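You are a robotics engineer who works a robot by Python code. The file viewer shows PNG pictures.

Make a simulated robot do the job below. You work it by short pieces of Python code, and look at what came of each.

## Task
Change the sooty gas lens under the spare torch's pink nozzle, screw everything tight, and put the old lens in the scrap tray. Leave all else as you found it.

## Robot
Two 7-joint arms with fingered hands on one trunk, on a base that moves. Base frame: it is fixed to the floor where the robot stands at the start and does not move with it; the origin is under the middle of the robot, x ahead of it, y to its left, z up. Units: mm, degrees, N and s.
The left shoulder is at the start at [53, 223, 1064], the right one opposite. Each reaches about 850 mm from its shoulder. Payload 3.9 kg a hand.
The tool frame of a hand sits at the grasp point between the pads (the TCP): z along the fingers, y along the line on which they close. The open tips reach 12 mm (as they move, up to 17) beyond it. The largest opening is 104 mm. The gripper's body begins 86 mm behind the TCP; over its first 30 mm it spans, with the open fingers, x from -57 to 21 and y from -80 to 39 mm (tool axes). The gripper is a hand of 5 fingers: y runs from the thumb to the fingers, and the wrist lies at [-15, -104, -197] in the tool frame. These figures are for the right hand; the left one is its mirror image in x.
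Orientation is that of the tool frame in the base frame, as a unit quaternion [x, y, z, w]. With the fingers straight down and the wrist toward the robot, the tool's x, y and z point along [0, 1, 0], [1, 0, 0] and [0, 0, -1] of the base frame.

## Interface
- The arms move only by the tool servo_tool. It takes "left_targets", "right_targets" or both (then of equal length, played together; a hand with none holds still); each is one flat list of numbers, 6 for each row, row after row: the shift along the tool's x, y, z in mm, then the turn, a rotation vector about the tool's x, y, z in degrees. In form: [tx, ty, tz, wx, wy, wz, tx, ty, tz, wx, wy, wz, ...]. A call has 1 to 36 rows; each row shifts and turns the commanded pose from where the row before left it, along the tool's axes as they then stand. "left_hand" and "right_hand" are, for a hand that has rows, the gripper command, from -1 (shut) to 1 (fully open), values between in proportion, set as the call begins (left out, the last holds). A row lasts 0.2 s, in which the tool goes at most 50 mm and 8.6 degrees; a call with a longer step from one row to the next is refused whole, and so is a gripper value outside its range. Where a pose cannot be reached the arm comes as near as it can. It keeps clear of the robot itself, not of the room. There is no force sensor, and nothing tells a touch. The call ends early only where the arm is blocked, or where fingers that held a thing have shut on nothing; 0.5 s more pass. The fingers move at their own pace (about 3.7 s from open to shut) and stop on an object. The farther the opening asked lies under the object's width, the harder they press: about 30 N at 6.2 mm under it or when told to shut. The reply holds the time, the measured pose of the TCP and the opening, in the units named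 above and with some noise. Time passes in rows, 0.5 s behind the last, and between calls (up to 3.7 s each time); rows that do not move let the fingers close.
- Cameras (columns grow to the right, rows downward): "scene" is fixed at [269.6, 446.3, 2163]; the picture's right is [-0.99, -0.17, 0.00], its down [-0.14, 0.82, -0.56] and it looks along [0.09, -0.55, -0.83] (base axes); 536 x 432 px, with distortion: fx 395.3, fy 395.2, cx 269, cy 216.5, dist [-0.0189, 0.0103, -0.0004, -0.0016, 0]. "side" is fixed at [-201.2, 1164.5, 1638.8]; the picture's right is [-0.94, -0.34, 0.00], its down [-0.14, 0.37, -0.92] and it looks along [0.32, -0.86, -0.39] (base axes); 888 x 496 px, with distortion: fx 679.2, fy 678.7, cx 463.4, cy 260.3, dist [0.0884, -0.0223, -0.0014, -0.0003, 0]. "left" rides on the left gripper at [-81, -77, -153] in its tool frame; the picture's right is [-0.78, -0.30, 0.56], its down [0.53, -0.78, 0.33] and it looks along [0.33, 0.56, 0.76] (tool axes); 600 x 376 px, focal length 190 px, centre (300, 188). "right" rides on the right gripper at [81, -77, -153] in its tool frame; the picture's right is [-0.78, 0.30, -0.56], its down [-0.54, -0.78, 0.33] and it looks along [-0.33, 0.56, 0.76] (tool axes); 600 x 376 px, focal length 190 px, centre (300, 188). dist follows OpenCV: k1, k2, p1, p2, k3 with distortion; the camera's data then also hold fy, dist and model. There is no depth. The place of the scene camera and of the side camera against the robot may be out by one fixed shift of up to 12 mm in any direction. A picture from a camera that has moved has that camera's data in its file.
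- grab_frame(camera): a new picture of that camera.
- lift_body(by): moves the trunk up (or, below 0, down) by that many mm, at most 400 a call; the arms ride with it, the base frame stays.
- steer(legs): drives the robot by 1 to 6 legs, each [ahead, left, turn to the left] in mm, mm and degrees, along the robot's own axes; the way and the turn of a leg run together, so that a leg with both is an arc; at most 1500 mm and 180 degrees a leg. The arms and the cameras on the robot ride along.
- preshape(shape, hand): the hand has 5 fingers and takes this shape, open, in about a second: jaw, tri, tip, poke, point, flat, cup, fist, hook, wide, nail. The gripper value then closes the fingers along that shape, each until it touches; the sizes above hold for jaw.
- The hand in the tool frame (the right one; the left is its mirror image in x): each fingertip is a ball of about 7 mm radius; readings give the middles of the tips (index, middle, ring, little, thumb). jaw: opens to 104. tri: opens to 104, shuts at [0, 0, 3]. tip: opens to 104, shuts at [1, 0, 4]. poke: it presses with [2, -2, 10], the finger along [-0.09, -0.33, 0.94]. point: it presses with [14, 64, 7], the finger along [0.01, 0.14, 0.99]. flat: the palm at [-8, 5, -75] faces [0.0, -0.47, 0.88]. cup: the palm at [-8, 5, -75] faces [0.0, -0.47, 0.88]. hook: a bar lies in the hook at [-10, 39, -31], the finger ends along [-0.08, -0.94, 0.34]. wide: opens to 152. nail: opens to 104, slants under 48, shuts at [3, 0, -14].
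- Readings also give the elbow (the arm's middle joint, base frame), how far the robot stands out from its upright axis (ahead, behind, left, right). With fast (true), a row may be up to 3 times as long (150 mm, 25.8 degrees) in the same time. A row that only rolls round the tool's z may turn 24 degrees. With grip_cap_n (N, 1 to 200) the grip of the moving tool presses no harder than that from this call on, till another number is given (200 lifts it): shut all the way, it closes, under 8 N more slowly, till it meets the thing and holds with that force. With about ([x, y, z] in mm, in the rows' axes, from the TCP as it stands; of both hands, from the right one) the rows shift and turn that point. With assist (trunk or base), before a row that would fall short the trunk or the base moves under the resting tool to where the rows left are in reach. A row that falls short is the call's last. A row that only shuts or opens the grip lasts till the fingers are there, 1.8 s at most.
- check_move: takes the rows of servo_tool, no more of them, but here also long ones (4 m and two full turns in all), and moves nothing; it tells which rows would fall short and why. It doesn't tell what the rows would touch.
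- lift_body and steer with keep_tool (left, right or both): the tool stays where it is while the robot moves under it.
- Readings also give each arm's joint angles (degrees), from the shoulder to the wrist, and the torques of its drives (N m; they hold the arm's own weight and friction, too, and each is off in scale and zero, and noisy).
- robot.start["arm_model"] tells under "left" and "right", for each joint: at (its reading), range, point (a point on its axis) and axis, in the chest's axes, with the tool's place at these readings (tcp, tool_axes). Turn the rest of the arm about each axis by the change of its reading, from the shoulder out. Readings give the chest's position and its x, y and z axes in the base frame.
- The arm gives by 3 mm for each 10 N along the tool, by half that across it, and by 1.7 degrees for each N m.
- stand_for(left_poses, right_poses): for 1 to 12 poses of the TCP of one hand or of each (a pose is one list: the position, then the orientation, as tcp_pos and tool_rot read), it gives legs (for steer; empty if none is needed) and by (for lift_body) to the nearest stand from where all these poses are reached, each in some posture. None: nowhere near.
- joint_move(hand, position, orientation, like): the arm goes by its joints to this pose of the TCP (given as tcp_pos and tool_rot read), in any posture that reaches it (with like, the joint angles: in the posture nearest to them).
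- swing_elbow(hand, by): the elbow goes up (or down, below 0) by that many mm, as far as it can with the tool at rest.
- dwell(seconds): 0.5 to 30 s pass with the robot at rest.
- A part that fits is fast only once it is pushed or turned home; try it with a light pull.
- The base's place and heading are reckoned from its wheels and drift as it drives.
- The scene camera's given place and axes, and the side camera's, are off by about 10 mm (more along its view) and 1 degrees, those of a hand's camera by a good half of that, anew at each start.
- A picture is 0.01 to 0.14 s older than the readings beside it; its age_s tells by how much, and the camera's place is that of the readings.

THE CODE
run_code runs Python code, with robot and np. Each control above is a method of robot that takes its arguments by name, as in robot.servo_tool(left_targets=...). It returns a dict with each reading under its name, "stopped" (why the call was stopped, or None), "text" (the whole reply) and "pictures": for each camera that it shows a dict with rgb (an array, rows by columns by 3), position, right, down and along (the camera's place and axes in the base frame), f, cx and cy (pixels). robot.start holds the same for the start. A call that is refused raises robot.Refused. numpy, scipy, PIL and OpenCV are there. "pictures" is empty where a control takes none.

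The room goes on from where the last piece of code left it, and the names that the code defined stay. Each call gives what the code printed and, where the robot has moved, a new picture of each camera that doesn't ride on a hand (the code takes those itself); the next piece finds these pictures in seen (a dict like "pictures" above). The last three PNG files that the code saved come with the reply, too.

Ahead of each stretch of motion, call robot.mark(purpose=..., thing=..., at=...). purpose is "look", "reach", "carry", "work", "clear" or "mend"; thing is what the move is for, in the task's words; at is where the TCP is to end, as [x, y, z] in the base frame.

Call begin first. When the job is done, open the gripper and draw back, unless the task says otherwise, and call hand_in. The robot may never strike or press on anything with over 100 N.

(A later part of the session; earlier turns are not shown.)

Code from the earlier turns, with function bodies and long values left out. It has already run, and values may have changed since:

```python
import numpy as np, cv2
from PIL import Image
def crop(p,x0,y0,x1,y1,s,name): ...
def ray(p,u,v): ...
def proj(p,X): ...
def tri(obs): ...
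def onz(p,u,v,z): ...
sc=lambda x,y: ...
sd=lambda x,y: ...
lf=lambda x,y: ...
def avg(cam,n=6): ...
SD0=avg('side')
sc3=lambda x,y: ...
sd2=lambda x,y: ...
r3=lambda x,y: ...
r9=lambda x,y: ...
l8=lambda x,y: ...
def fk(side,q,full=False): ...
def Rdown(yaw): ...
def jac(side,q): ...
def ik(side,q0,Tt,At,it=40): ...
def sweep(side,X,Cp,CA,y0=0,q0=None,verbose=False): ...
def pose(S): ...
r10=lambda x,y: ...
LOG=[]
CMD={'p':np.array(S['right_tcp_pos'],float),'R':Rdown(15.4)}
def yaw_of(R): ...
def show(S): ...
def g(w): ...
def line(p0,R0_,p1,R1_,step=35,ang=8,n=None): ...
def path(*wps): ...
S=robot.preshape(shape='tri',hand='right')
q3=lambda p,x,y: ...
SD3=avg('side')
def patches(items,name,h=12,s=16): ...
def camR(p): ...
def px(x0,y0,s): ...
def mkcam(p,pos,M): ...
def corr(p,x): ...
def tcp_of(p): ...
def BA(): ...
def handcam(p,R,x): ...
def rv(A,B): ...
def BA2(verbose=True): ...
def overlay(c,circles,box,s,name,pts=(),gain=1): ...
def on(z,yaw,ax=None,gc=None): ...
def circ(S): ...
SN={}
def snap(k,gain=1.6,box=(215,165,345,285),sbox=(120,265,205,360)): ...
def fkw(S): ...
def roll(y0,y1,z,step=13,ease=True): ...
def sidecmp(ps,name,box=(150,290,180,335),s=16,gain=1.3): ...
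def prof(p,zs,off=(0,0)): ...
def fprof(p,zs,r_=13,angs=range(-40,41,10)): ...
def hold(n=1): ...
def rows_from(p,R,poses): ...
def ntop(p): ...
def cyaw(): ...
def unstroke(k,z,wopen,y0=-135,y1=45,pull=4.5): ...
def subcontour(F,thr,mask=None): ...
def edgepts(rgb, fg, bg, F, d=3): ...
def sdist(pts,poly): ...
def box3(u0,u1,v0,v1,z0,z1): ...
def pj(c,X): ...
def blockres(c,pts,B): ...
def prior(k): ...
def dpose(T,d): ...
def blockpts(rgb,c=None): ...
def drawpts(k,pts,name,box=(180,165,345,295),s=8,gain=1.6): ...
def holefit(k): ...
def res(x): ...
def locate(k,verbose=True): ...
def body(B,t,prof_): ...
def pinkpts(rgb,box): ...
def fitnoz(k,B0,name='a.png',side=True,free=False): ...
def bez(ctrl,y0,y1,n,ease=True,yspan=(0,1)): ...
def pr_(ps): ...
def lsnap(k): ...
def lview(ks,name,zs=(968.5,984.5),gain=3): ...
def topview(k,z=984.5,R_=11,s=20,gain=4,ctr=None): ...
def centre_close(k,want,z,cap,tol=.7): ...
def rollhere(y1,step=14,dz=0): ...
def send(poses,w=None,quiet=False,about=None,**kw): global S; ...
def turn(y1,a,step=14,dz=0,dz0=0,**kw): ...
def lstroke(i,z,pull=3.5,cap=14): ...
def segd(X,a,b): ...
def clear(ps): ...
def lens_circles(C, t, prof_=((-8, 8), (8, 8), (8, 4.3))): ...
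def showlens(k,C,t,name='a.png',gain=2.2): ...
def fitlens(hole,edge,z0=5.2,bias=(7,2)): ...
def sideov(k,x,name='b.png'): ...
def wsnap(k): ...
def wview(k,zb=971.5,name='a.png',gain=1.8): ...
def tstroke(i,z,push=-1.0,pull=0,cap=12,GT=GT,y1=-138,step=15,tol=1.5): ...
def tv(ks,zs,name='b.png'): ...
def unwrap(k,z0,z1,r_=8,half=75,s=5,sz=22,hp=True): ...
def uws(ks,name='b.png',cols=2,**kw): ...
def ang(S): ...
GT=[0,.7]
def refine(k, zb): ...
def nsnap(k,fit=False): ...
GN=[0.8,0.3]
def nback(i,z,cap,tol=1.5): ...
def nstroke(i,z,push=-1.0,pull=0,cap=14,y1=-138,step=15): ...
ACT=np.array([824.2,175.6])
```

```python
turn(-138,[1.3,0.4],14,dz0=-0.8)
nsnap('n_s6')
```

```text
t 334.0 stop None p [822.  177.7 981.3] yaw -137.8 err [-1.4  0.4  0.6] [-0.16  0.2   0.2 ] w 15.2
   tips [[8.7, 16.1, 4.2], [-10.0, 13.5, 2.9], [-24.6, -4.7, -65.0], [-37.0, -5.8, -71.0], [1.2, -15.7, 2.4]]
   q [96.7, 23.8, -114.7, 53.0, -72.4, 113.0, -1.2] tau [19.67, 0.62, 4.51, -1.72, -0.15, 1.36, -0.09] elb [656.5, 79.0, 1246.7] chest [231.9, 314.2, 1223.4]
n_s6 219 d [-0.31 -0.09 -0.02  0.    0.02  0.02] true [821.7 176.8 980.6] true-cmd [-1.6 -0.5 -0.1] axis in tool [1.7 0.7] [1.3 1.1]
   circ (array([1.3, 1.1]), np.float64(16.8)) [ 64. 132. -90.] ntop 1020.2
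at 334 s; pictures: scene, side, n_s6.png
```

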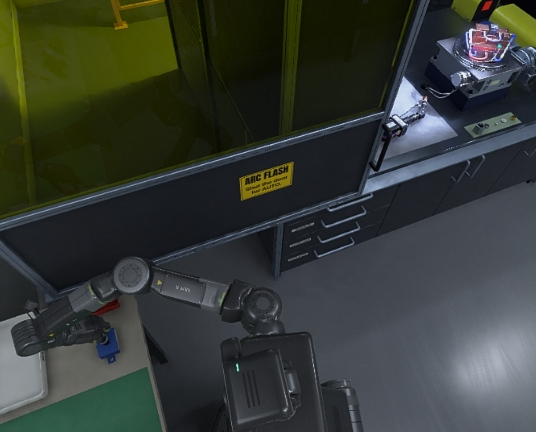

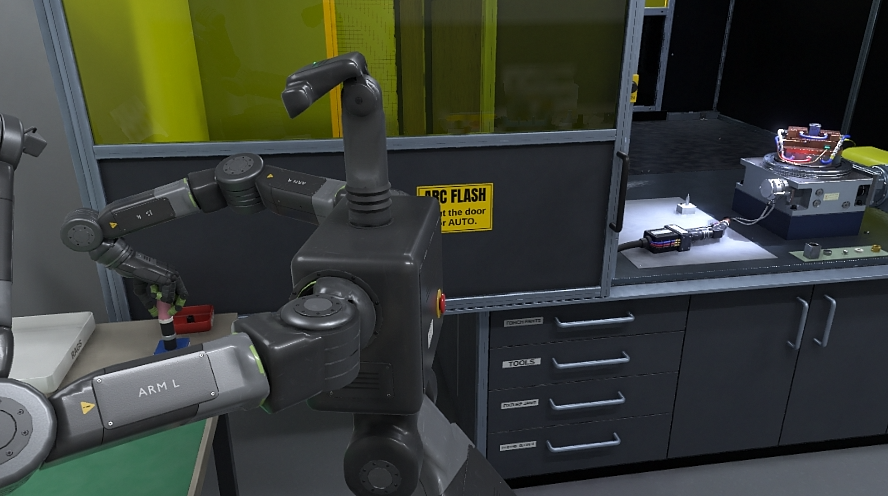

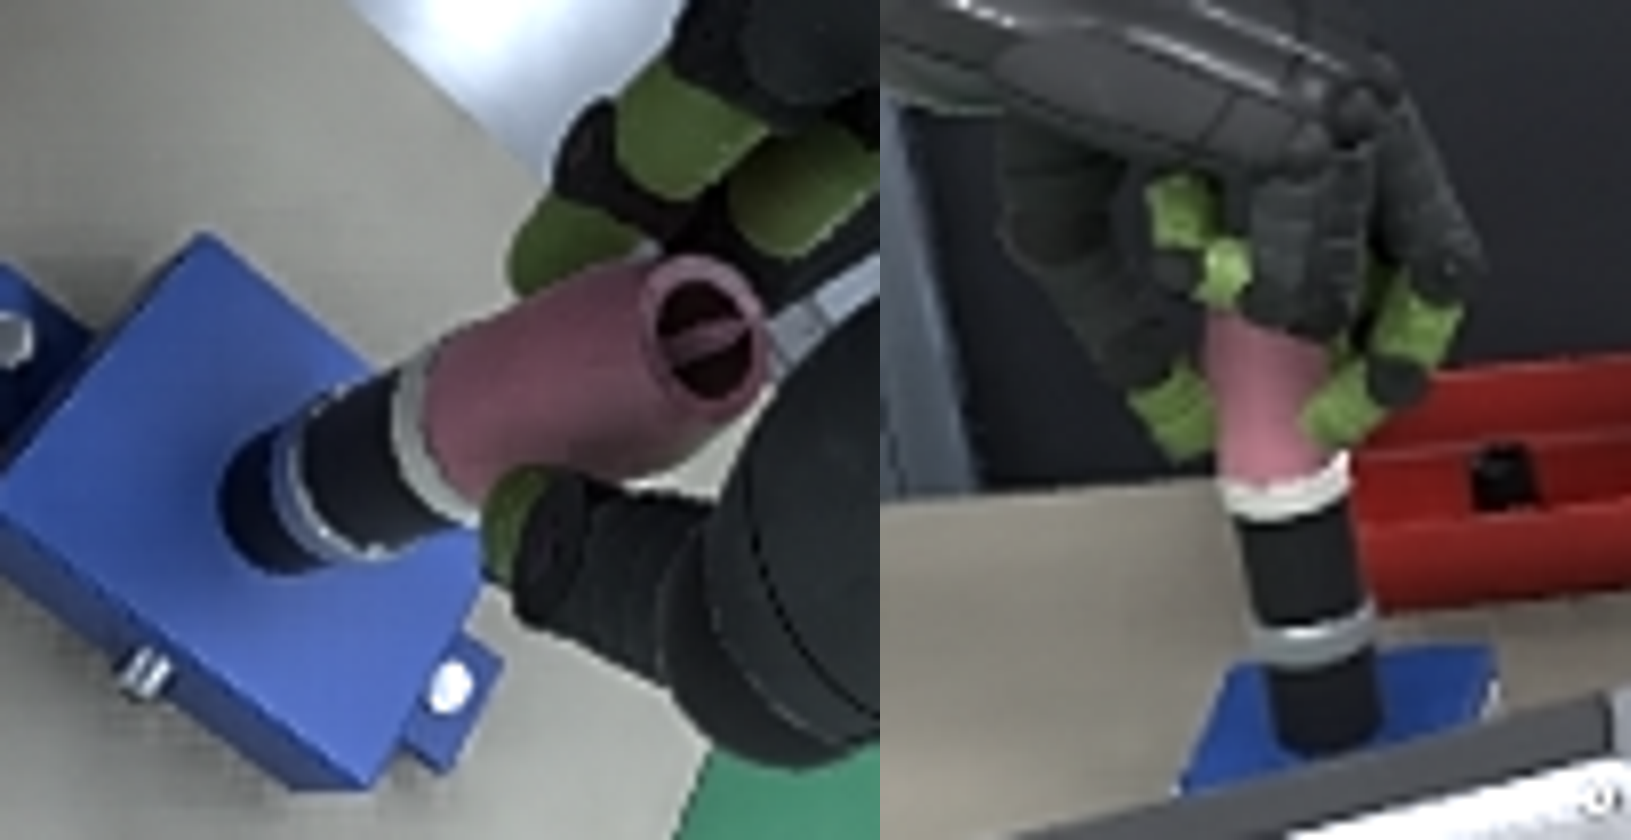

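```python
nback(7,981.8,28)
nsnap('n_g7')
turn(2,GN,8,dz0=-0.3)
nsnap('n_s7a')
sidecmp([SD0,SD3,SN['n_b6']['s'],SN['n_b7']['s']],'cmp.png')
```

```text
n_b7 148 d [-0.46  0.25 -0.19  0.01  0.01  0.01] true [822.1 173.9 981.6] true-cmd [-2.4 -0.9  0.6] axis in tool [0.6 0.9] [0.  0.5]
  correction [0.6 0.3 0.2]
  grip 341.9 14.8 [[9.6, 15.6, 4.5], [-8.7, 15.1, 3.7], [0.2, -16.5, 2.6], [-25.0, -6.4, -63.3]] (array([0.8, 0.7]), np.float64(17.2))
   ntop 1006.0 ang [ 59. 123. -92.]
n_g7 173 d [-0.51  0.25 -0.21  0.    0.01  0.01] true [822.3 173.8 981.6] true-cmd [-2.2 -1.   0.6] axis in tool [0.9 0.9] [0.8 0.7]
   circ (array([0.8, 0.7]), np.float64(17.2)) [ 59. 123. -92.] ntop 1006.1
t 343.5 stop None p [821.1 175.8 981.2] yaw 2.3 err [-2.8  1.   0.5] [-0.24 -0.09  0.27] w 14.0
   tips [[10.4, 14.5, 3.4], [-10.8, 14.4, 3.5], [-24.8, -4.3, -66.4], [-37.1, -5.2, -70.9], [-2.1, -16.1, 2.8]]
   q [107.5, 57.2, -119.3, 110.0, -124.7, 60.4, -101.3] tau [14.35, -2.66, 8.0, -3.02, -1.49, -0.1, -0.03] elb [577.6, -101.1, 1265.4] chest [229.5, 313.4, 1220.6]
n_s7a 170 d [-0.29 -0.39 -0.75 -0.01 -0.    0.14] true [821.5 175.4 980. ] true-cmd [-2.5  0.6 -0.7] axis in tool [-0.4  0.9] [-0.1  1. ]
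   circ (array([-0.1,  1. ]), np.float64(17.2)) [ 52. 129. -97.] ntop 1006.2
at 343 s; pictures: scene, side, n_g7.png, n_s7a.png, cmp.png
```

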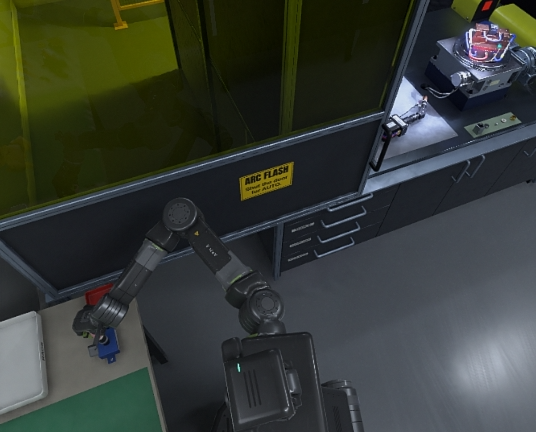

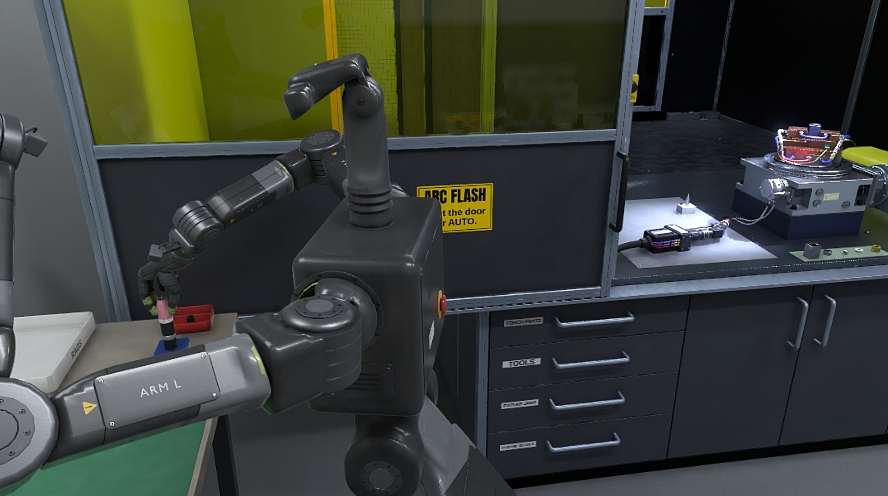

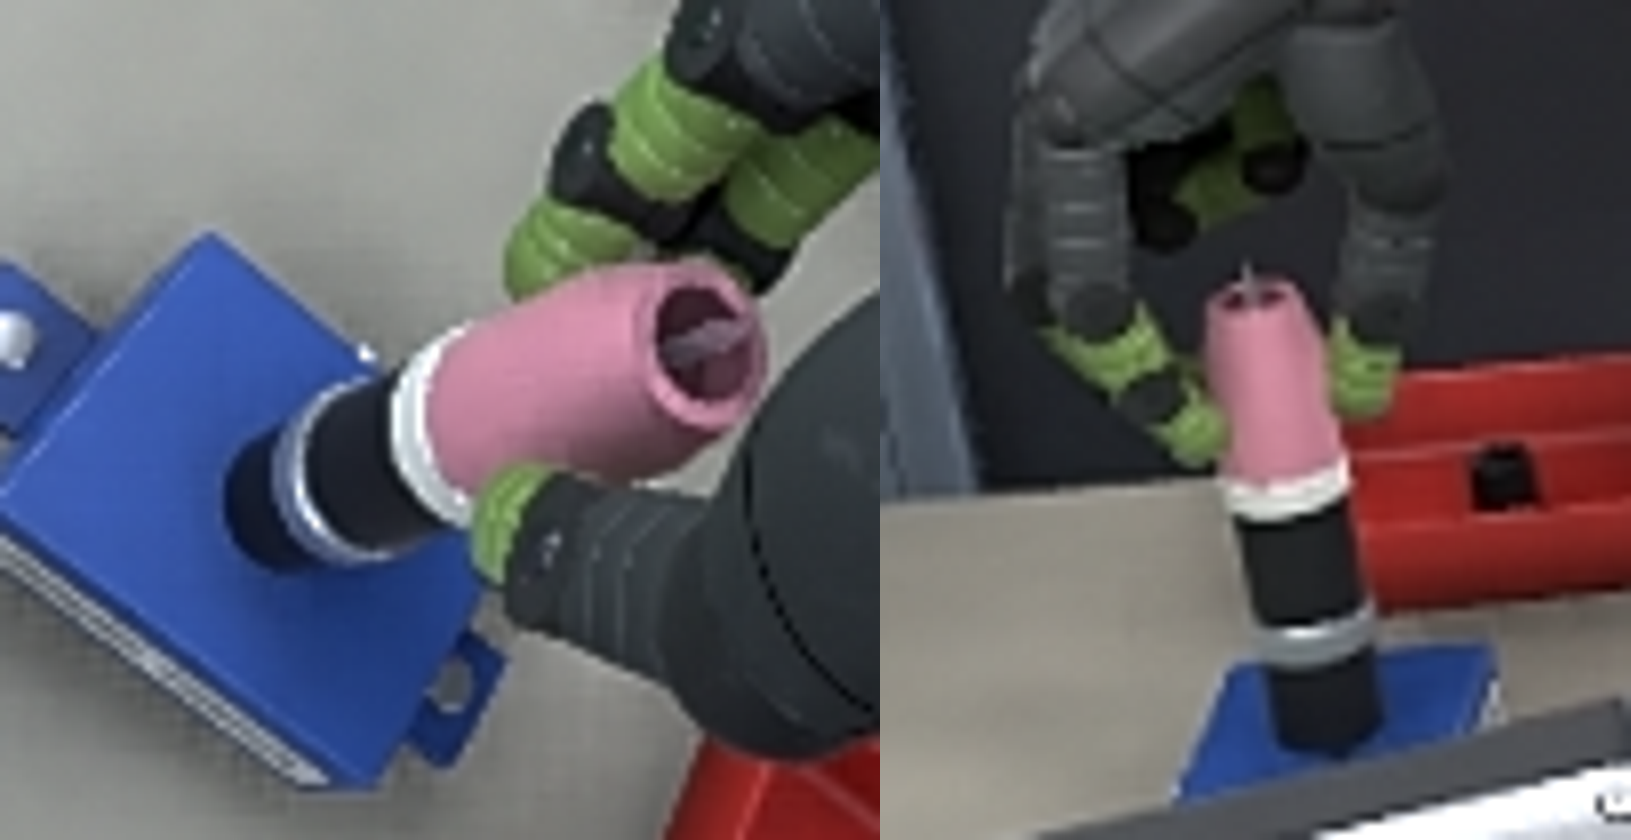

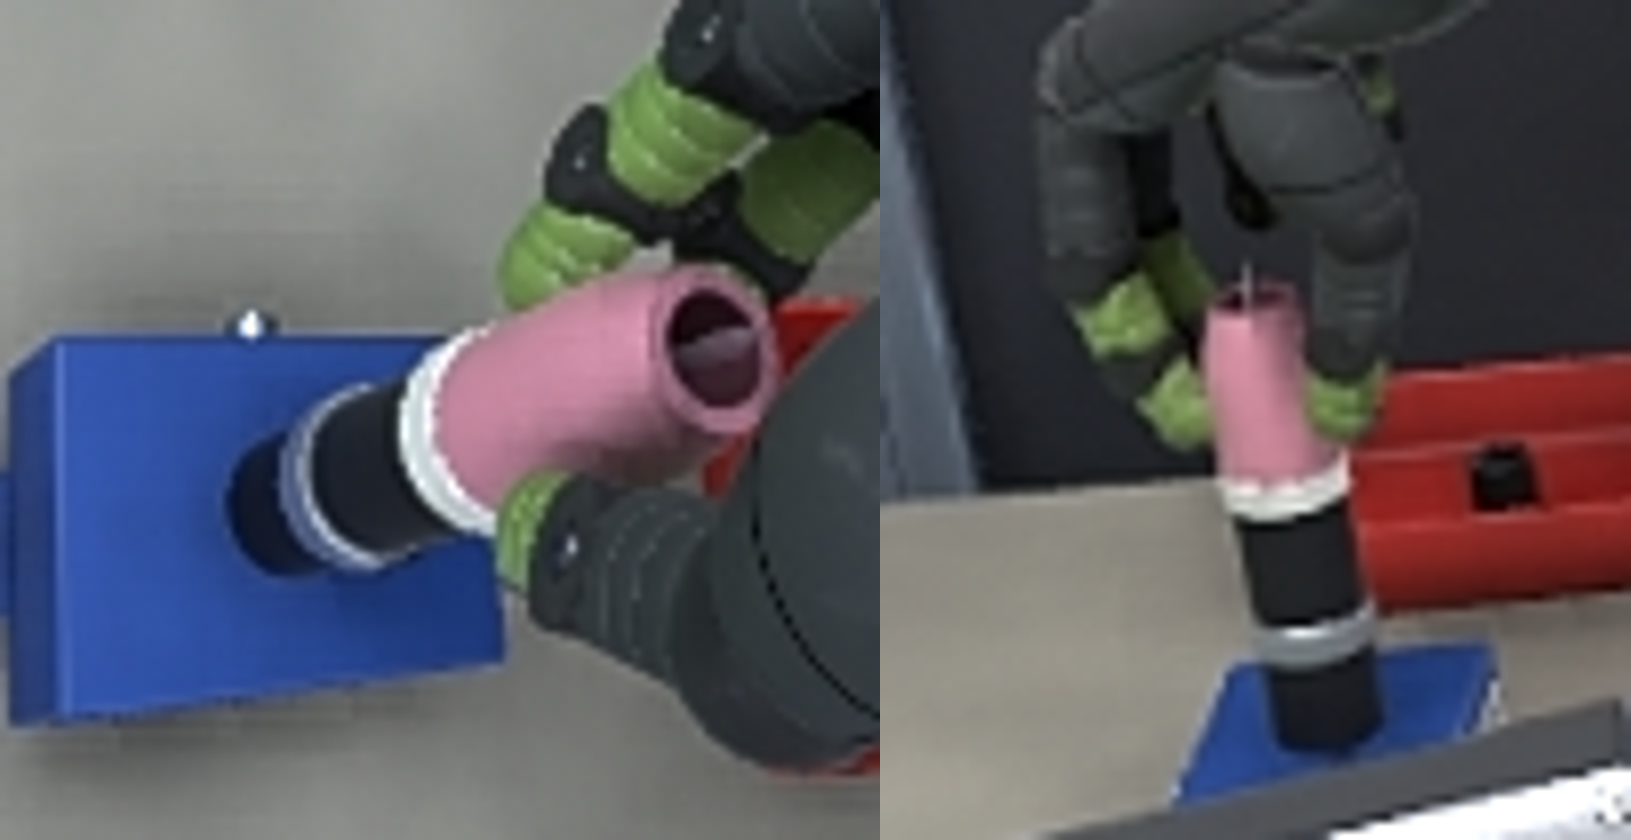

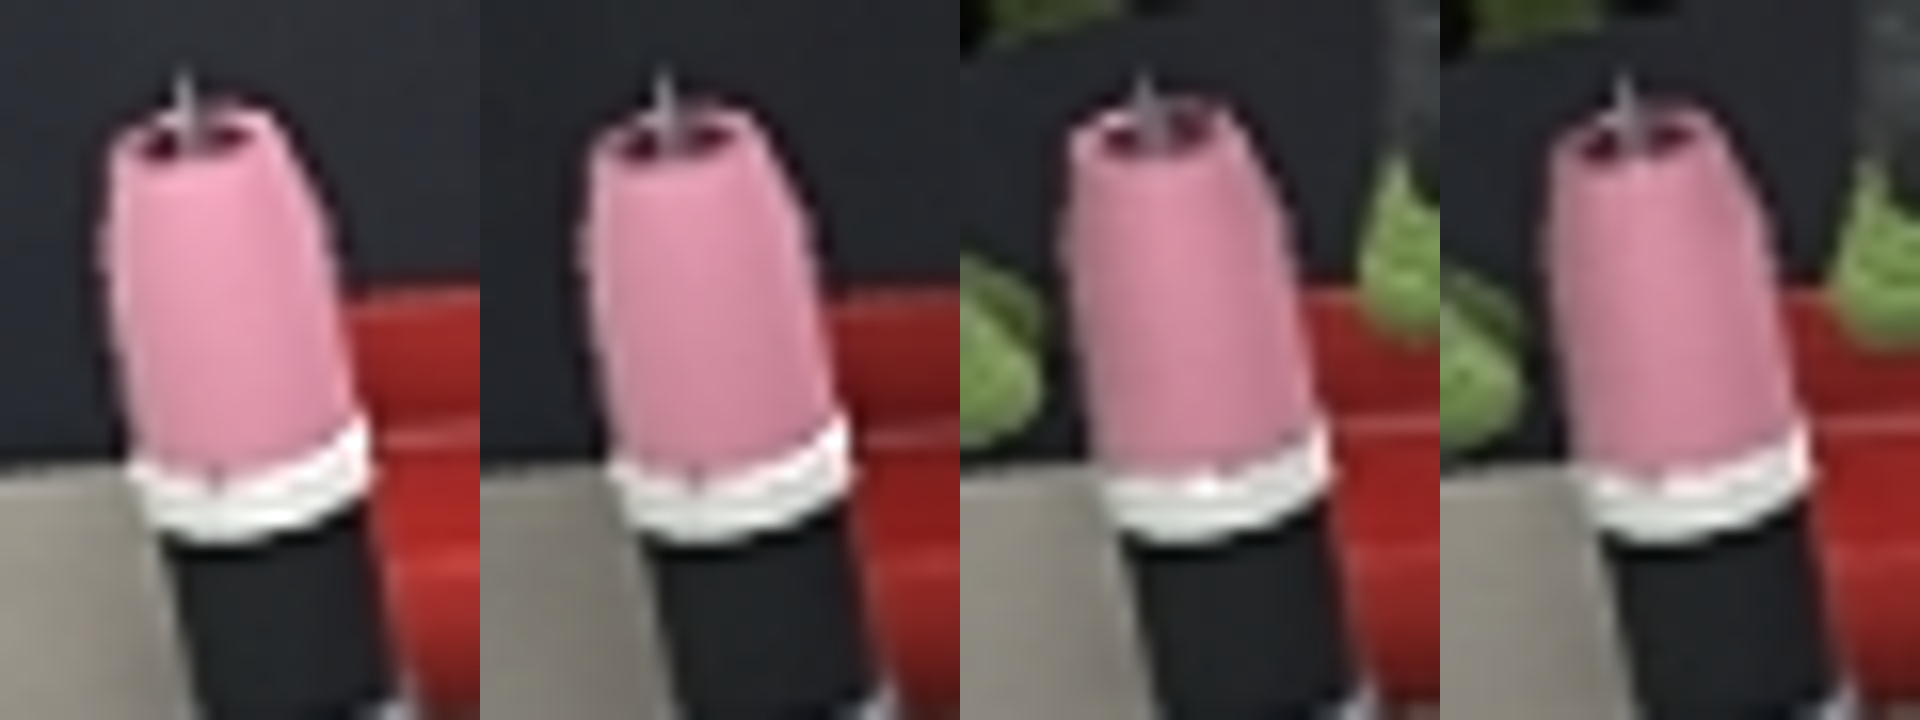

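```python
turn(-23,[0.3,0.6],7)
nsnap('n_s7b')
```

```text
t 344.9 stop None p [821.3 176.2 981.4] yaw -22.3 err [-2.5  1.1  0.7] [-0.16  0.03  0.73] w 13.3
   tips [[10.9, 12.5, 4.2], [-9.8, 15.0, 3.8], [-24.8, -4.3, -66.4], [-37.1, -5.2, -70.9], [-5.1, -14.7, 1.9]]
   q [106.5, 49.5, -118.4, 107.8, -123.0, 76.9, -76.7] tau [16.09, -2.09, 8.12, -3.22, -1.56, 0.25, 0.12] elb [601.1, -62.8, 1273.3] chest [229.9, 313.2, 1221.1]
n_s7b 264 d [ 0.37 -1.16 -2.6  -0.01 -0.05 -0.08] true [821.7 175.2 978.6] true-cmd [-2.1  0.1 -2.1] axis in tool [0.1 0.6] [-1.   1.2]
   circ (array([-1. ,  1.2]), np.float64(16.4)) [  44.  123. -104.] ntop 1005.9
at 345 s; pictures: scene, side, n_s7b.png
```

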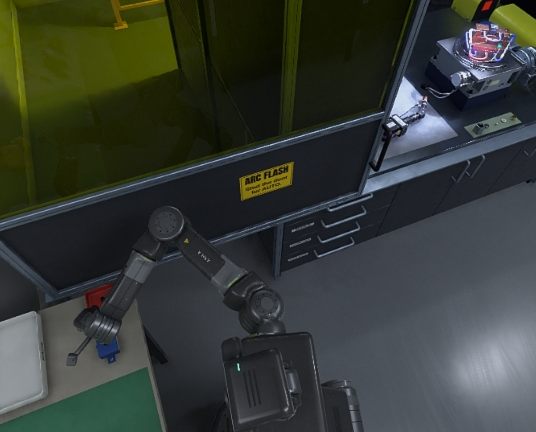

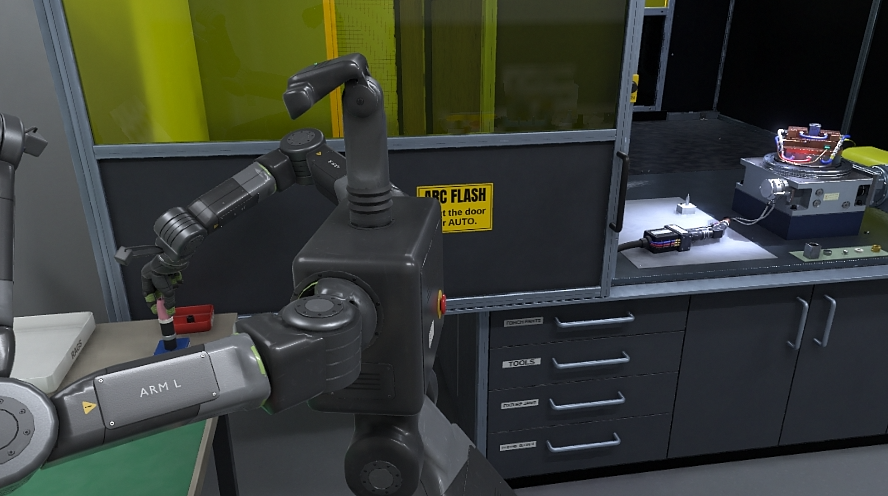

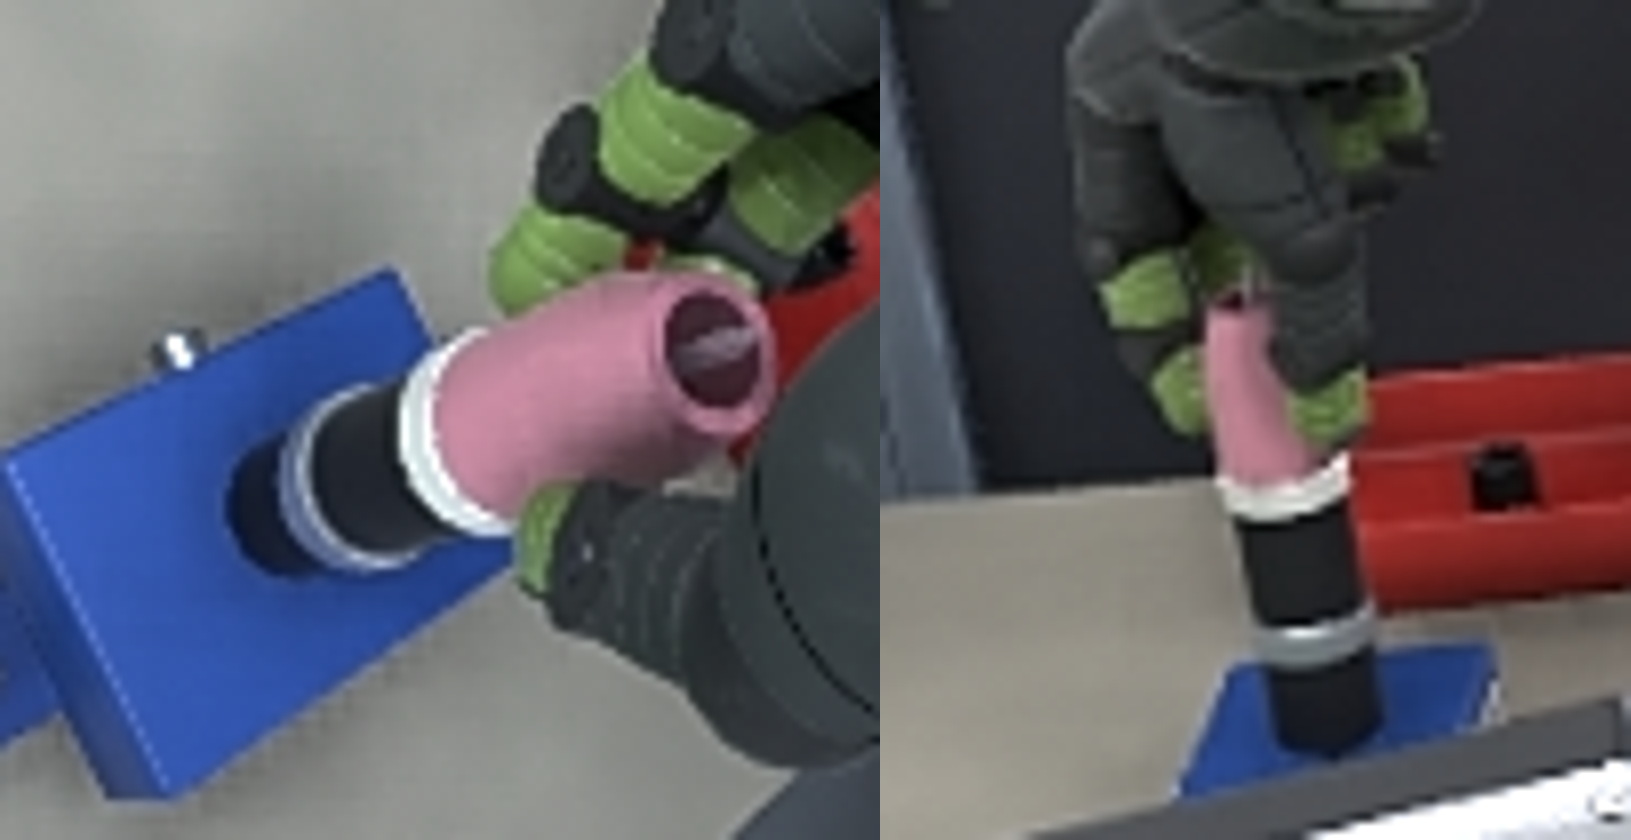

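```python
def yaw_of(R): return np.degrees(np.arctan2(R[1,1],R[0,1]))
for i,(C,s) in enumerate(LOG):
    if s['right_gripper_width']<21:
        print(i,s['time_s'],round(yaw_of(C['R'])),s['right_gripper_width'],circ(s),ang(s),s['right_fingertips'][4],s['right_joint torques'][4:])
print(list(SN.keys()))
```

```text
2.2, 1.7]), np.float64(17.0)) [ 73. 141. -99.] [-0.5, -15.1, 2.0] [0.46, -0.7, -0.03]
30 78.4 42 14.1 (array([2.4, 2.4]), np.float64(16.5)) [  73.  139. -107.] [-2.4, -13.4, 2.4] [-0.01, -0.65, -0.09]
31 81.4 -50 14.8 (array([3.4, 0.7]), np.float64(16.8)) [  80.  133. -109.] [-2.0, -15.2, 1.5] [-0.61, 0.41, -0.14]
35 88.9 -138 5.4 (array([-2.9, -0.6]), np.float64(12.4)) [  6. 123. -60.] [3.4, -11.3, 1.3] [1.11, 0.97, -0.22]
36 92.2 42 0.0 (array([-2.8, -0.5]), np.float64(16.9)) [  41. -118.   19.] [13.2, 4.9, -2.9] [-0.33, 0.36, -0.33]
39 99.1 -138 2.6 (array([ 3.4, -0. ]), np.float64(13.0)) [  53.  144. -112.] [-1.5, -12.1, 3.7] [0.14, 0.74, -0.15]
40 102.5 42 3.4 (array([2.1, 1.1]), np.float64(12.1)) [  55.  154. -102.] [-0.4, -10.7, 2.6] [-0.22, -0.71, -0.07]
43 109.6 -138 5.6 (array([ 3.2, -0.1]), np.float64(13.0)) [  59.  157. -103.] [0.3, -12.7, 1.8] [-0.3, 0.63, -0.11]
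44 112.7 42 4.3 (array([ 3. , -0.4]), np.float64(12.1)) [  61.  161. -102.] [0.4, -12.2, 2.4] [0.73, -0.77, 0.02]
47 119.3 -138 6.5 (array([0.5, 0.8]), np.float64(12.7)) [ 47. 139. -97.] [-1.0, -11.8, 2.4] [-0.01, 1.28, -0.03]
48 122.7 42 6.2 (array([1.1, 2.9]), np.float64(12.9)) [ 44. 144. -99.] [-1.0, -9.8, 2.9] [-0.03, -0.58, -0.09]
51 130.0 -138 3.8 (array([-0.5,  1. ]), np.float64(12.8)) [ 39. 137. -93.] [-1.2, -11.8, 2.6] [0.11, 0.65, -0.19]
52 133.3 42 3.9 (array([0.9, 0.2]), np.float64(12.3)) [ 46. 152. -97.] [-0.7, -12.0, 3.5] [-0.42, -0.82, -0.2]
55 140.5 -138 5.6 (array([2.1, 1.5]), np.float64(12.2)) [  58.  158. -102.] [-0.5, -10.4, 3.3] [-0.66, 0.65, -0.1]
56 143.7 42 6.3 (array([3.8, 0.3]), np.float64(12.4)) [  60.  155. -104.] [0.9, -11.7, 2.6] [-0.15, -1.57, -0.07]
59 150.7 -138 7.9 (array([1.4, 0.8]), np.float64(12.8)) [ 54. 144. -99.] [-0.7, -11.9, 3.3] [0.02, 0.81, -0.15]
60 154.0 42 5.7 (array([1.5, 0.7]), np.float64(12.8)) [  54.  145. -100.] [-0.7, -11.9, 3.3] [-0.7, -1.51, -0.12]
63 161.2 -138 4.8 (array([2.2, 0.2]), np.float64(13.4)) [  55.  142. -103.] [-0.8, -12.9, 3.5] [-0.5, 0.97, -0.03]
64 164.3 42 5.4 (array([1. , 1.1]), np.float64(12.4)) [ 44. 145. -97.] [-0.5, -11.2, 3.2] [-0.23, -0.74, -0.14]
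65 166.8 42 4.4 (array([0.8, 1. ]), np.float64(12.3)) [ 42. 139. -96.] [-0.5, -11.2, 3.2] [-0.15, -0.66, -0.04]
66 170.0 -60 4.9 (array([1.2, 1.2]), np.float64(12.5)) [ 44. 141. -98.] [-0.6, -11.1, 3.3] [-0.71, 0.43, -0.08]
70 177.3 -76 6.2 (array([2. , 1.4]), np.float64(12.3)) [  57.  143. -101.] [-0.4, -10.7, 2.7] [-0.66, 0.45, -0.13]
71 181.9 38 6.1 (array([0.5, 1.6]), np.float64(13.1)) [ 51. 146. -96.] [-0.9, -11.4, 1.9] [-0.19, -0.55, -0.02]
72 184.6 38 6.2 (array([1.4, 1.2]), np.float64(12.8)) [  55.  143. -100.] [-0.9, -11.4, 1.9] [-0.07, -0.46, -0.16]
73 185.1 38 6.2 (array([1.4, 1.2]), np.float64(12.8)) [  55.  143. -100.] [-0.9, -11.4, 1.9] [-0.23, -0.64, -0.04]
74 186.4 38 7.0 (array([1.4, 1.2]), np.float64(12.8)) [  55.  143. -100.] [-0.9, -11.4, 1.9] [0.43, -0.29, -0.07]
75 190.2 -138 5.5 (array([1.3, 1.6]), np.float64(12.5)) [  51.  144. -100.] [-0.8, -10.7, 3.2] [-0.31, 0.67, -0.02]
78 197.8 42 5.9 (array([-0.2,  0.6]), np.float64(12.8)) [ 41. 135. -90.] [-0.3, -12.2, 2.6] [0.36, -0.6, -0.03]
79 201.4 -138 6.3 (array([-1.6, -0.6]), np.float64(12.8)) [ 44. 126. -78.] [1.0, -13.2, 2.9] [0.23, 1.74, -0.04]
82 208.9 42 5.0 (array([0.5, 1. ]), np.float64(12.3)) [ 40. 138. -93.] [-0.1, -11.3, 2.9] [-0.04, -0.67, -0.13]
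83 212.8 -138 5.4 (array([-0.5,  1.1]), np.float64(12.9)) [ 42. 140. -84.] [0.8, -11.8, 3.1] [-0.68, 1.13, 0.07]
86 219.7 42 7.5 (array([-0. ,  1.4]), np.float64(12.9)) [ 40. 133. -91.] [-0.3, -11.5, 3.7] [-0.24, -0.51, -0.16]
87 223.2 -138 6.6 (array([-1.6,  0.8]), np.float64(13.4)) [ 31. 127. -87.] [-0.9, -12.6, 3.0] [0.16, 1.54, 0.0]
90 229.1 42 6.2 (array([0.2, 0.6]), np.float64(12.8)) [ 44. 133. -92.] [-0.3, -12.2, 2.9] [-0.26, -0.78, -0.16]
91 232.2 -138 7.5 (array([0.2, 0.6]), np.float64(12.8)) [ 44. 133. -92.] [-0.3, -12.2, 2.9] [0.34, 1.71, -0.05]
94 238.3 42 8.1 (array([-1.6, -0.1]), np.float64(13.3)) [ 37. 124. -81.] [0.5, -13.2, 2.8] [-0.33, -0.79, -0.09]
95 241.8 -138 6.5 (array([-1.9, -0.3]), np.float64(13.1)) [ 39. 123. -79.] [0.5, -13.2, 2.8] [0.77, 0.99, -0.16]
98 248.1 42 7.2 (array([-2.4,  1.2]), np.float64(12.2)) [ 33. 120. -77.] [0.4, -10.7, 3.3] [-0.3, -0.78, -0.09]
99 250.2 -28 6.2 (array([-4.4,  1.6]), np.float64(12.2)) [ 13. 109. -87.] [-3.7, -10.6, 1.6] [-1.51, 1.58, -0.1]
100 251.9 -78 0.3 (array([-0. ,  7.8]), np.float64(9.0)) [  5. 179. -39.] [7.0, 2.2, -1.5] [1.98, 0.78, -0.47]
103 257.4 42 6.1 (array([0.2, 0.5]), np.float64(13.0)) [ 47. 136. -90.] [0.2, -12.5, 2.9] [-0.15, -0.69, -0.1]
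104 259.1 2 6.0 (array([-0.1,  0.7]), np.float64(12.9)) [  37.  126. -109.] [-4.3, -11.5, 2.7] [-0.88, 0.36, -0.09]
105 261.1 -48 4.4 (array([0.5, 3.3]), np.float64(10.1)) [ 35. 146.  -4.] [10.6, 2.6, -0.5] [1.26, 1.38, -0.44]
107 264.3 -48 5.1 (array([1.5, 2. ]), np.float64(12.5)) [ 39. 158. -96.] [0.2, -10.5, 3.6] [-1.07, 0.68, -0.02]
108 266.2 -88 3.1 (array([1.9, 0.9]), np.float64(12.5)) [  43. -179. -126.] [-5.5, -9.2, 1.4] [-1.57, 0.81, 0.18]
112 275.1 -50 19.9 (array([ 3.8, -1.1]), np.float64(18.2)) [  72.  129. -100.] [0.8, -19.0, 0.9] [-0.62, 0.52, -0.04]
113 279.2 40 17.0 (array([ 1.6, -0.8]), np.float64(17.7)) [ 68. 127. -96.] [-0.3, -18.4, 3.8] [-0.19, -0.62, -0.02]
114 280.8 40 17.0 (array([ 1.6, -0.8]), np.float64(17.7)) [ 68. 127. -96.] [-0.3, -18.4, 3.8] [-0.2, -0.59, -0.01]
115 282.6 40 17.0 (array([ 1.9, -0.7]), np.float64(17.5)) [  69.  131. -102.] [-1.7, -17.8, 2.6] [0.25, -0.45, 0.01]
116 286.1 -138 17.3 (array([ 2.4, -0.2]), np.float64(16.9)) [ 70. 132. -95.] [0.9, -17.1, 2.6] [-0.58, 0.58, 0.01]
119 291.9 42 18.8 (array([-0.6,  0.4]), np.float64(17.8)) [ 54. 117. -86.] [0.5, -17.4, 3.1] [-0.01, -0.53, -0.07]
120 295.3 -138 18.0 (array([ 0.6, -0.1]), np.float64(17.6)) [ 58. 122. -88.] [1.3, -17.7, 3.2] [0.33, 1.56, -0.09]
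123 301.2 42 16.3 (array([ 2.4, -1. ]), np.float64(17.8)) [ 64. 125. -99.] [-0.4, -18.6, 3.3] [0.01, -0.62, -0.12]
124 304.5 -138 14.6 (array([-1. , -1.4]), np.float64(17.2)) [ 57. 121. -88.] [-0.4, -18.6, 3.3] [0.21, 0.4, -0.21]
127 310.6 42 19.0 (array([0.8, 0.4]), np.float64(17.7)) [ 61. 126. -93.] [-0.1, -17.3, 2.8] [-0.12, -0.78, -0.05]
128 313.9 -138 17.2 (array([1.4, 0.6]), np.float64(17.9)) [ 60. 128. -95.] [-0.1, -17.3, 2.8] [0.43, 1.34, -0.11]
131 320.6 42 16.9 (array([ 2.1, -0.8]), np.float64(17.8)) [  67.  120. -100.] [-0.9, -18.4, 2.5] [-0.14, -0.59, -0.13]
132 323.8 -138 15.7 (array([-0.1, -0.1]), np.float64(17.2)) [ 59. 126. -92.] [-0.8, -17.2, 3.7] [-0.48, 1.23, -0.02]
135 330.5 42 16.8 (array([2.1, 0. ]), np.float64(17.4)) [ 68. 129. -97.] [-0.1, -17.2, 3.2] [-0.07, -0.94, -0.07]
136 334.0 -138 15.2 (array([1.3, 1.1]), np.float64(16.8)) [ 64. 132. -90.] [1.2, -15.7, 2.4] [-0.15, 1.36, -0.09]
139 341.9 42 14.8 (array([0.8, 0.7]), np.float64(17.2)) [ 59. 123. -92.] [0.2, -16.5, 2.6] [-0.12, -1.1, -0.08]
140 343.5 2 14.0 (array([-0.1,  1. ]), np.float64(17.2)) [ 52. 129. -97.] [-2.1, -16.1, 2.8] [-1.49, -0.1, -0.03]
141 344.9 -23 13.3 (array([-1. ,  1.2]), np.float64(16.4)) [  44.  123. -104.] [-5.1, -14.7, 1.9] [-1.56, 0.25, 0.12]
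['n_grip', 'n_s1', 'n_b1', 'n_s2', 'n_p2', 'n_s3', 'n_s4', 'n_s5', 'n_s6', 'n_s7', 'n_up', 'R3', 'R4', 'R2', 'n_down', 'n_rel', 'l_above', 'l_at', 'l_g1', 'l_s1', 'l_o1', 'l_b2', 'l_g2', 'l_s2', 'l_b3', 'l_s3', 'l_b4', 'l_s4', 'l_b5', 'l_s5', 'l_b6', 'l_s6', 'l_b7', 'l_s7', 'l_b8', 'l_s8', 'l_up', 'l_tray', 'l_tray2', 'w_above', 'w_at', 'w_g', 'w_hov', 'w_low', 'w_low2', 'w_on', 'w_s1', 'w_b2', 'w_g2', 'w_s2', 'w_b3', 'w_g3', 'w_s3', 'w_b4', 'w_g4', 'w_s4', 'w_b5', 'w_g5', 'w_s5', 'w_b6', 'w_g6', 'w_s6', 'w_b7', 'w_g7', 'w_s7a', 'w_s7b', 'w_o7', 'w_b8', 'w_g8', 'w_s8a', 'w_s8b', 'w_o8', 'w_b6r', 'w_b7r', 'w_o7r', 'w_b8r', 'w_o8r', 'l_o1r', 'l_atr', 'l_b2r', 'w_b9', 'w_g9', 'w_s9', 'w_o9', 'w_o9r', 'n2_above', 'n2_at', 'n2_g', 'n2_hov', 'n_h2', 'n_l1', 'n_l2', 'n_b2', 'n_b3', 'n_b4', 'n_b5', 'n_b6', 'n_g6', 'n_b7', 'n_g7', 'n_s7a', 'n_s7b']
at 345 s; pictures: none, as the robot has not moved
```

```python
for i,(C,s) in enumerate(LOG[:30]):
    if s['right_gripper_width']<21:
        print(i,s['time_s'],round(yaw_of(C['R'])),s['right_gripper_width'],circ(s)[0],ang(s),s['right_fingertips'][4],s['right_joint torques'][4:])
sidecmp([SD3,SN['n_b7']['s'],SN['n_s7a']['s'],SN['n_s7b']['s']],'cmp.png',gain=1.1)
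```

```text
4 16.6 35 15.6 [ 0.1 -1.2] [ 72. 123. -91.] [-0.1, -18.5, 2.3] [0.26, -0.56, -0.09]
7 23.7 -120 18.2 [ 0.4 -0. ] [ 54. 120. -92.] [-0.2, -17.0, 1.6] [-0.22, 0.8, -0.09]
8 27.2 35 16.3 [ 0.4 -0.2] [ 55. 127. -89.] [0.6, -17.2, 3.5] [-0.5, -0.62, -0.09]
9 27.9 35 16.4 [0.8 0.3] [ 62. 125. -91.] [0.6, -17.2, 3.5] [-0.24, -1.01, -0.11]
12 34.9 -120 16.6 [ 1.3 -0.6] [ 65. 125. -96.] [-0.7, -18.2, 2.6] [-0.28, 0.72, -0.06]
13 38.0 35 14.5 [1.2 0.1] [ 61. 112. -93.] [0.4, -17.0, 1.8] [0.61, -1.38, 0.18]
16 44.6 -120 18.2 [0.5 0.7] [ 64. 125. -90.] [0.4, -16.4, 1.4] [-0.14, 0.65, -0.1]
17 47.7 35 16.6 [0.5 1. ] [ 58. 126. -95.] [-0.9, -15.8, 2.1] [0.07, -0.89, 0.06]
20 54.2 -135 16.0 [-0.6  0.3] [ 55. 126. -87.] [0.3, -16.4, 2.7] [0.17, 1.38, -0.13]
21 57.4 45 14.2 [-0.3  0.4] [ 56. 120. -92.] [-1.0, -16.0, 3.4] [0.01, -1.22, -0.03]
24 64.0 -138 16.9 [0.1 1. ] [ 62. 135. -86.] [1.2, -15.6, 1.6] [0.29, 1.14, -0.04]
25 67.3 42 15.2 [2.9 0.9] [ 74. 136. -88.] [3.5, -16.2, 1.9] [1.27, -1.15, 0.29]
28 73.2 -138 15.1 [1.4 0.8] [ 64. 127. -98.] [-0.8, -15.9, 2.8] [-0.34, 1.15, 0.01]
29 76.5 42 14.1 [2.2 1.7] [ 73. 141. -99.] [-0.5, -15.1, 2.0] [0.46, -0.7, -0.03]
at 345 s; pictures: cmp.png
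```

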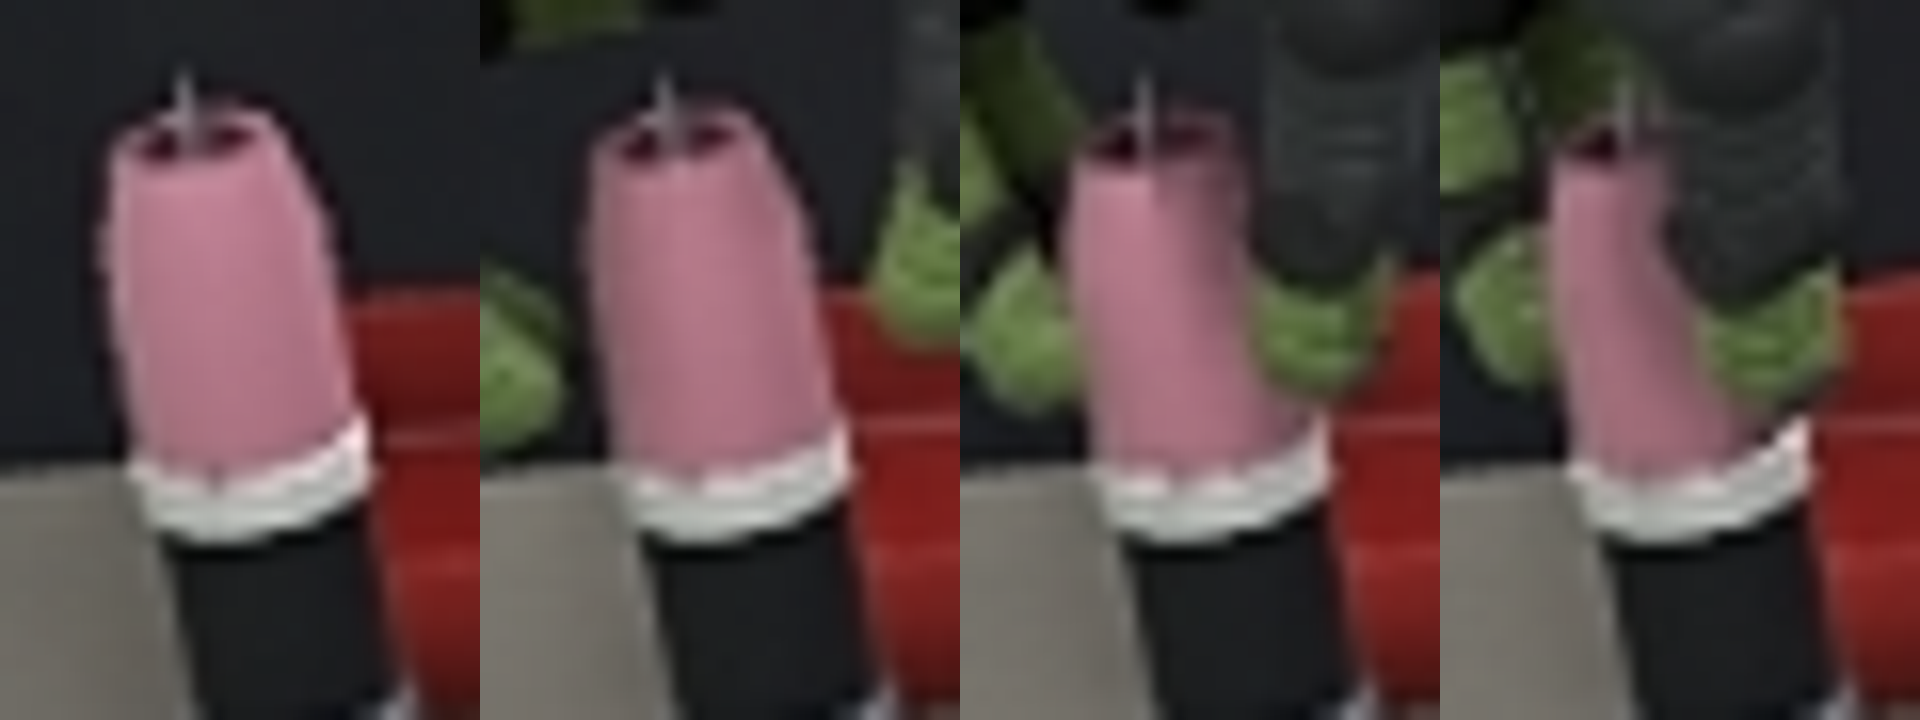

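```python
p0=CMD['p'].copy()
ps=bez([p0,p0+[0,0,70],p0+[0,0,130],[745,190,1125]],-23,-23,10)
print(np.array([p for p,_ in ps]).round())
print(robot.check_move(right_targets=rows_from(CMD['p'],CMD['R'],ps))['text'])
clear(ps)
```

```text
[[ 824.  175.  994.]
 [ 824.  175. 1012.]
 [ 822.  175. 1032.]
 [ 820.  176. 1054.]
 [ 814.  177. 1074.]
 [ 805.  179. 1091.]
 [ 792.  181. 1105.]
 [ 776.  184. 1115.]
 [ 759.  187. 1122.]
 [ 745.  190. 1125.]]
every row is in reach
right fingertips at the last pose, as now bent (base frame): [[760.0, 194.0, 1123.0], [754.0, 174.0, 1123.0], [730.0, 168.0, 1193.0], [725.0, 157.0, 1197.0], [728.0, 190.0, 1125.0]]
clear(torch,door) [(-1, 198), (3, 198), (9, 199), (26, 201), (45, 205), (61, 211), (75, 220), (88, 231), (99, 243), (108, 252)]
at 345 s; pictures: scene, side
```

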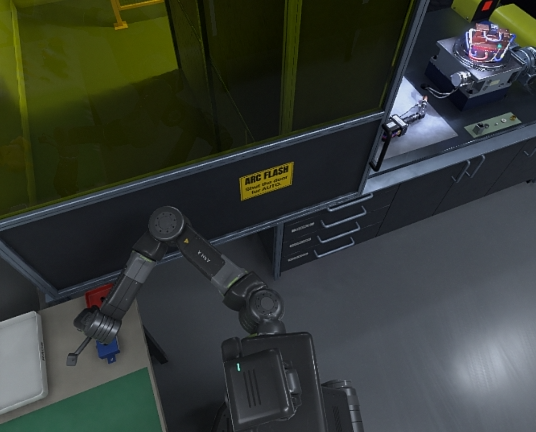

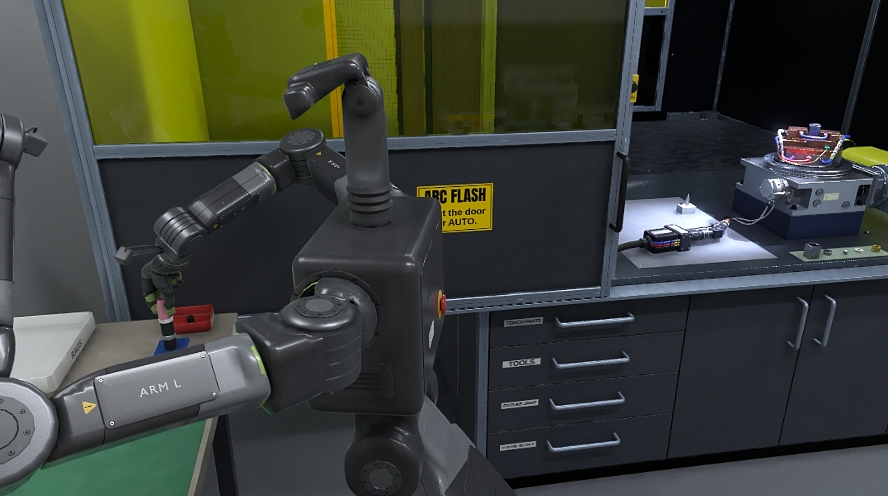

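```python
robot.mark(purpose='clear',thing='pink nozzle',at=[745,190,1125])
send(hold(),w=40,quiet=True);assert S['right_gripper_width']>33 and not S['stopped']
send(ps,w=104)
h=avg('right');s=avg('side');sc=avg('scene')
Image.fromarray(np.clip(h['rgb']*1.5,0,255).astype(np.uint8)).resize((1800,1128),Image.BICUBIC).save('end_h.png')
sidecmp([SD0,SD3,s],'cmp.png',gain=1.1)
sidecmp([SD0,s],'cmp2.png',box=(0,260,260,496),s=4,gain=1.2)
print(ntop(SD0),ntop(SD3),ntop(s))
```

```text
t 349.4 stop None p [ 743.7  189.3 1127. ] yaw -22.4 err [-1.3 -0.7  2. ] [-0.16  0.03  0.57] w 102.7
   tips [[8.7, 57.4, 2.3], [-8.2, 59.1, 3.2], [-24.9, -7.5, -56.1], [-36.1, -8.6, -62.2], [0.2, -59.4, 2.7]]
   q [124.0, 51.7, -109.3, 120.5, -104.9, 94.7, -78.0] tau [11.4, -2.96, 6.03, -3.14, -0.75, 0.15, -0.15] elb [569.7, -82.1, 1332.7] chest [230.6, 312.9, 1223.3]
1006.0 1006.0 1006.0
at 349 s; pictures: scene, side, end_h.png, cmp.png
```

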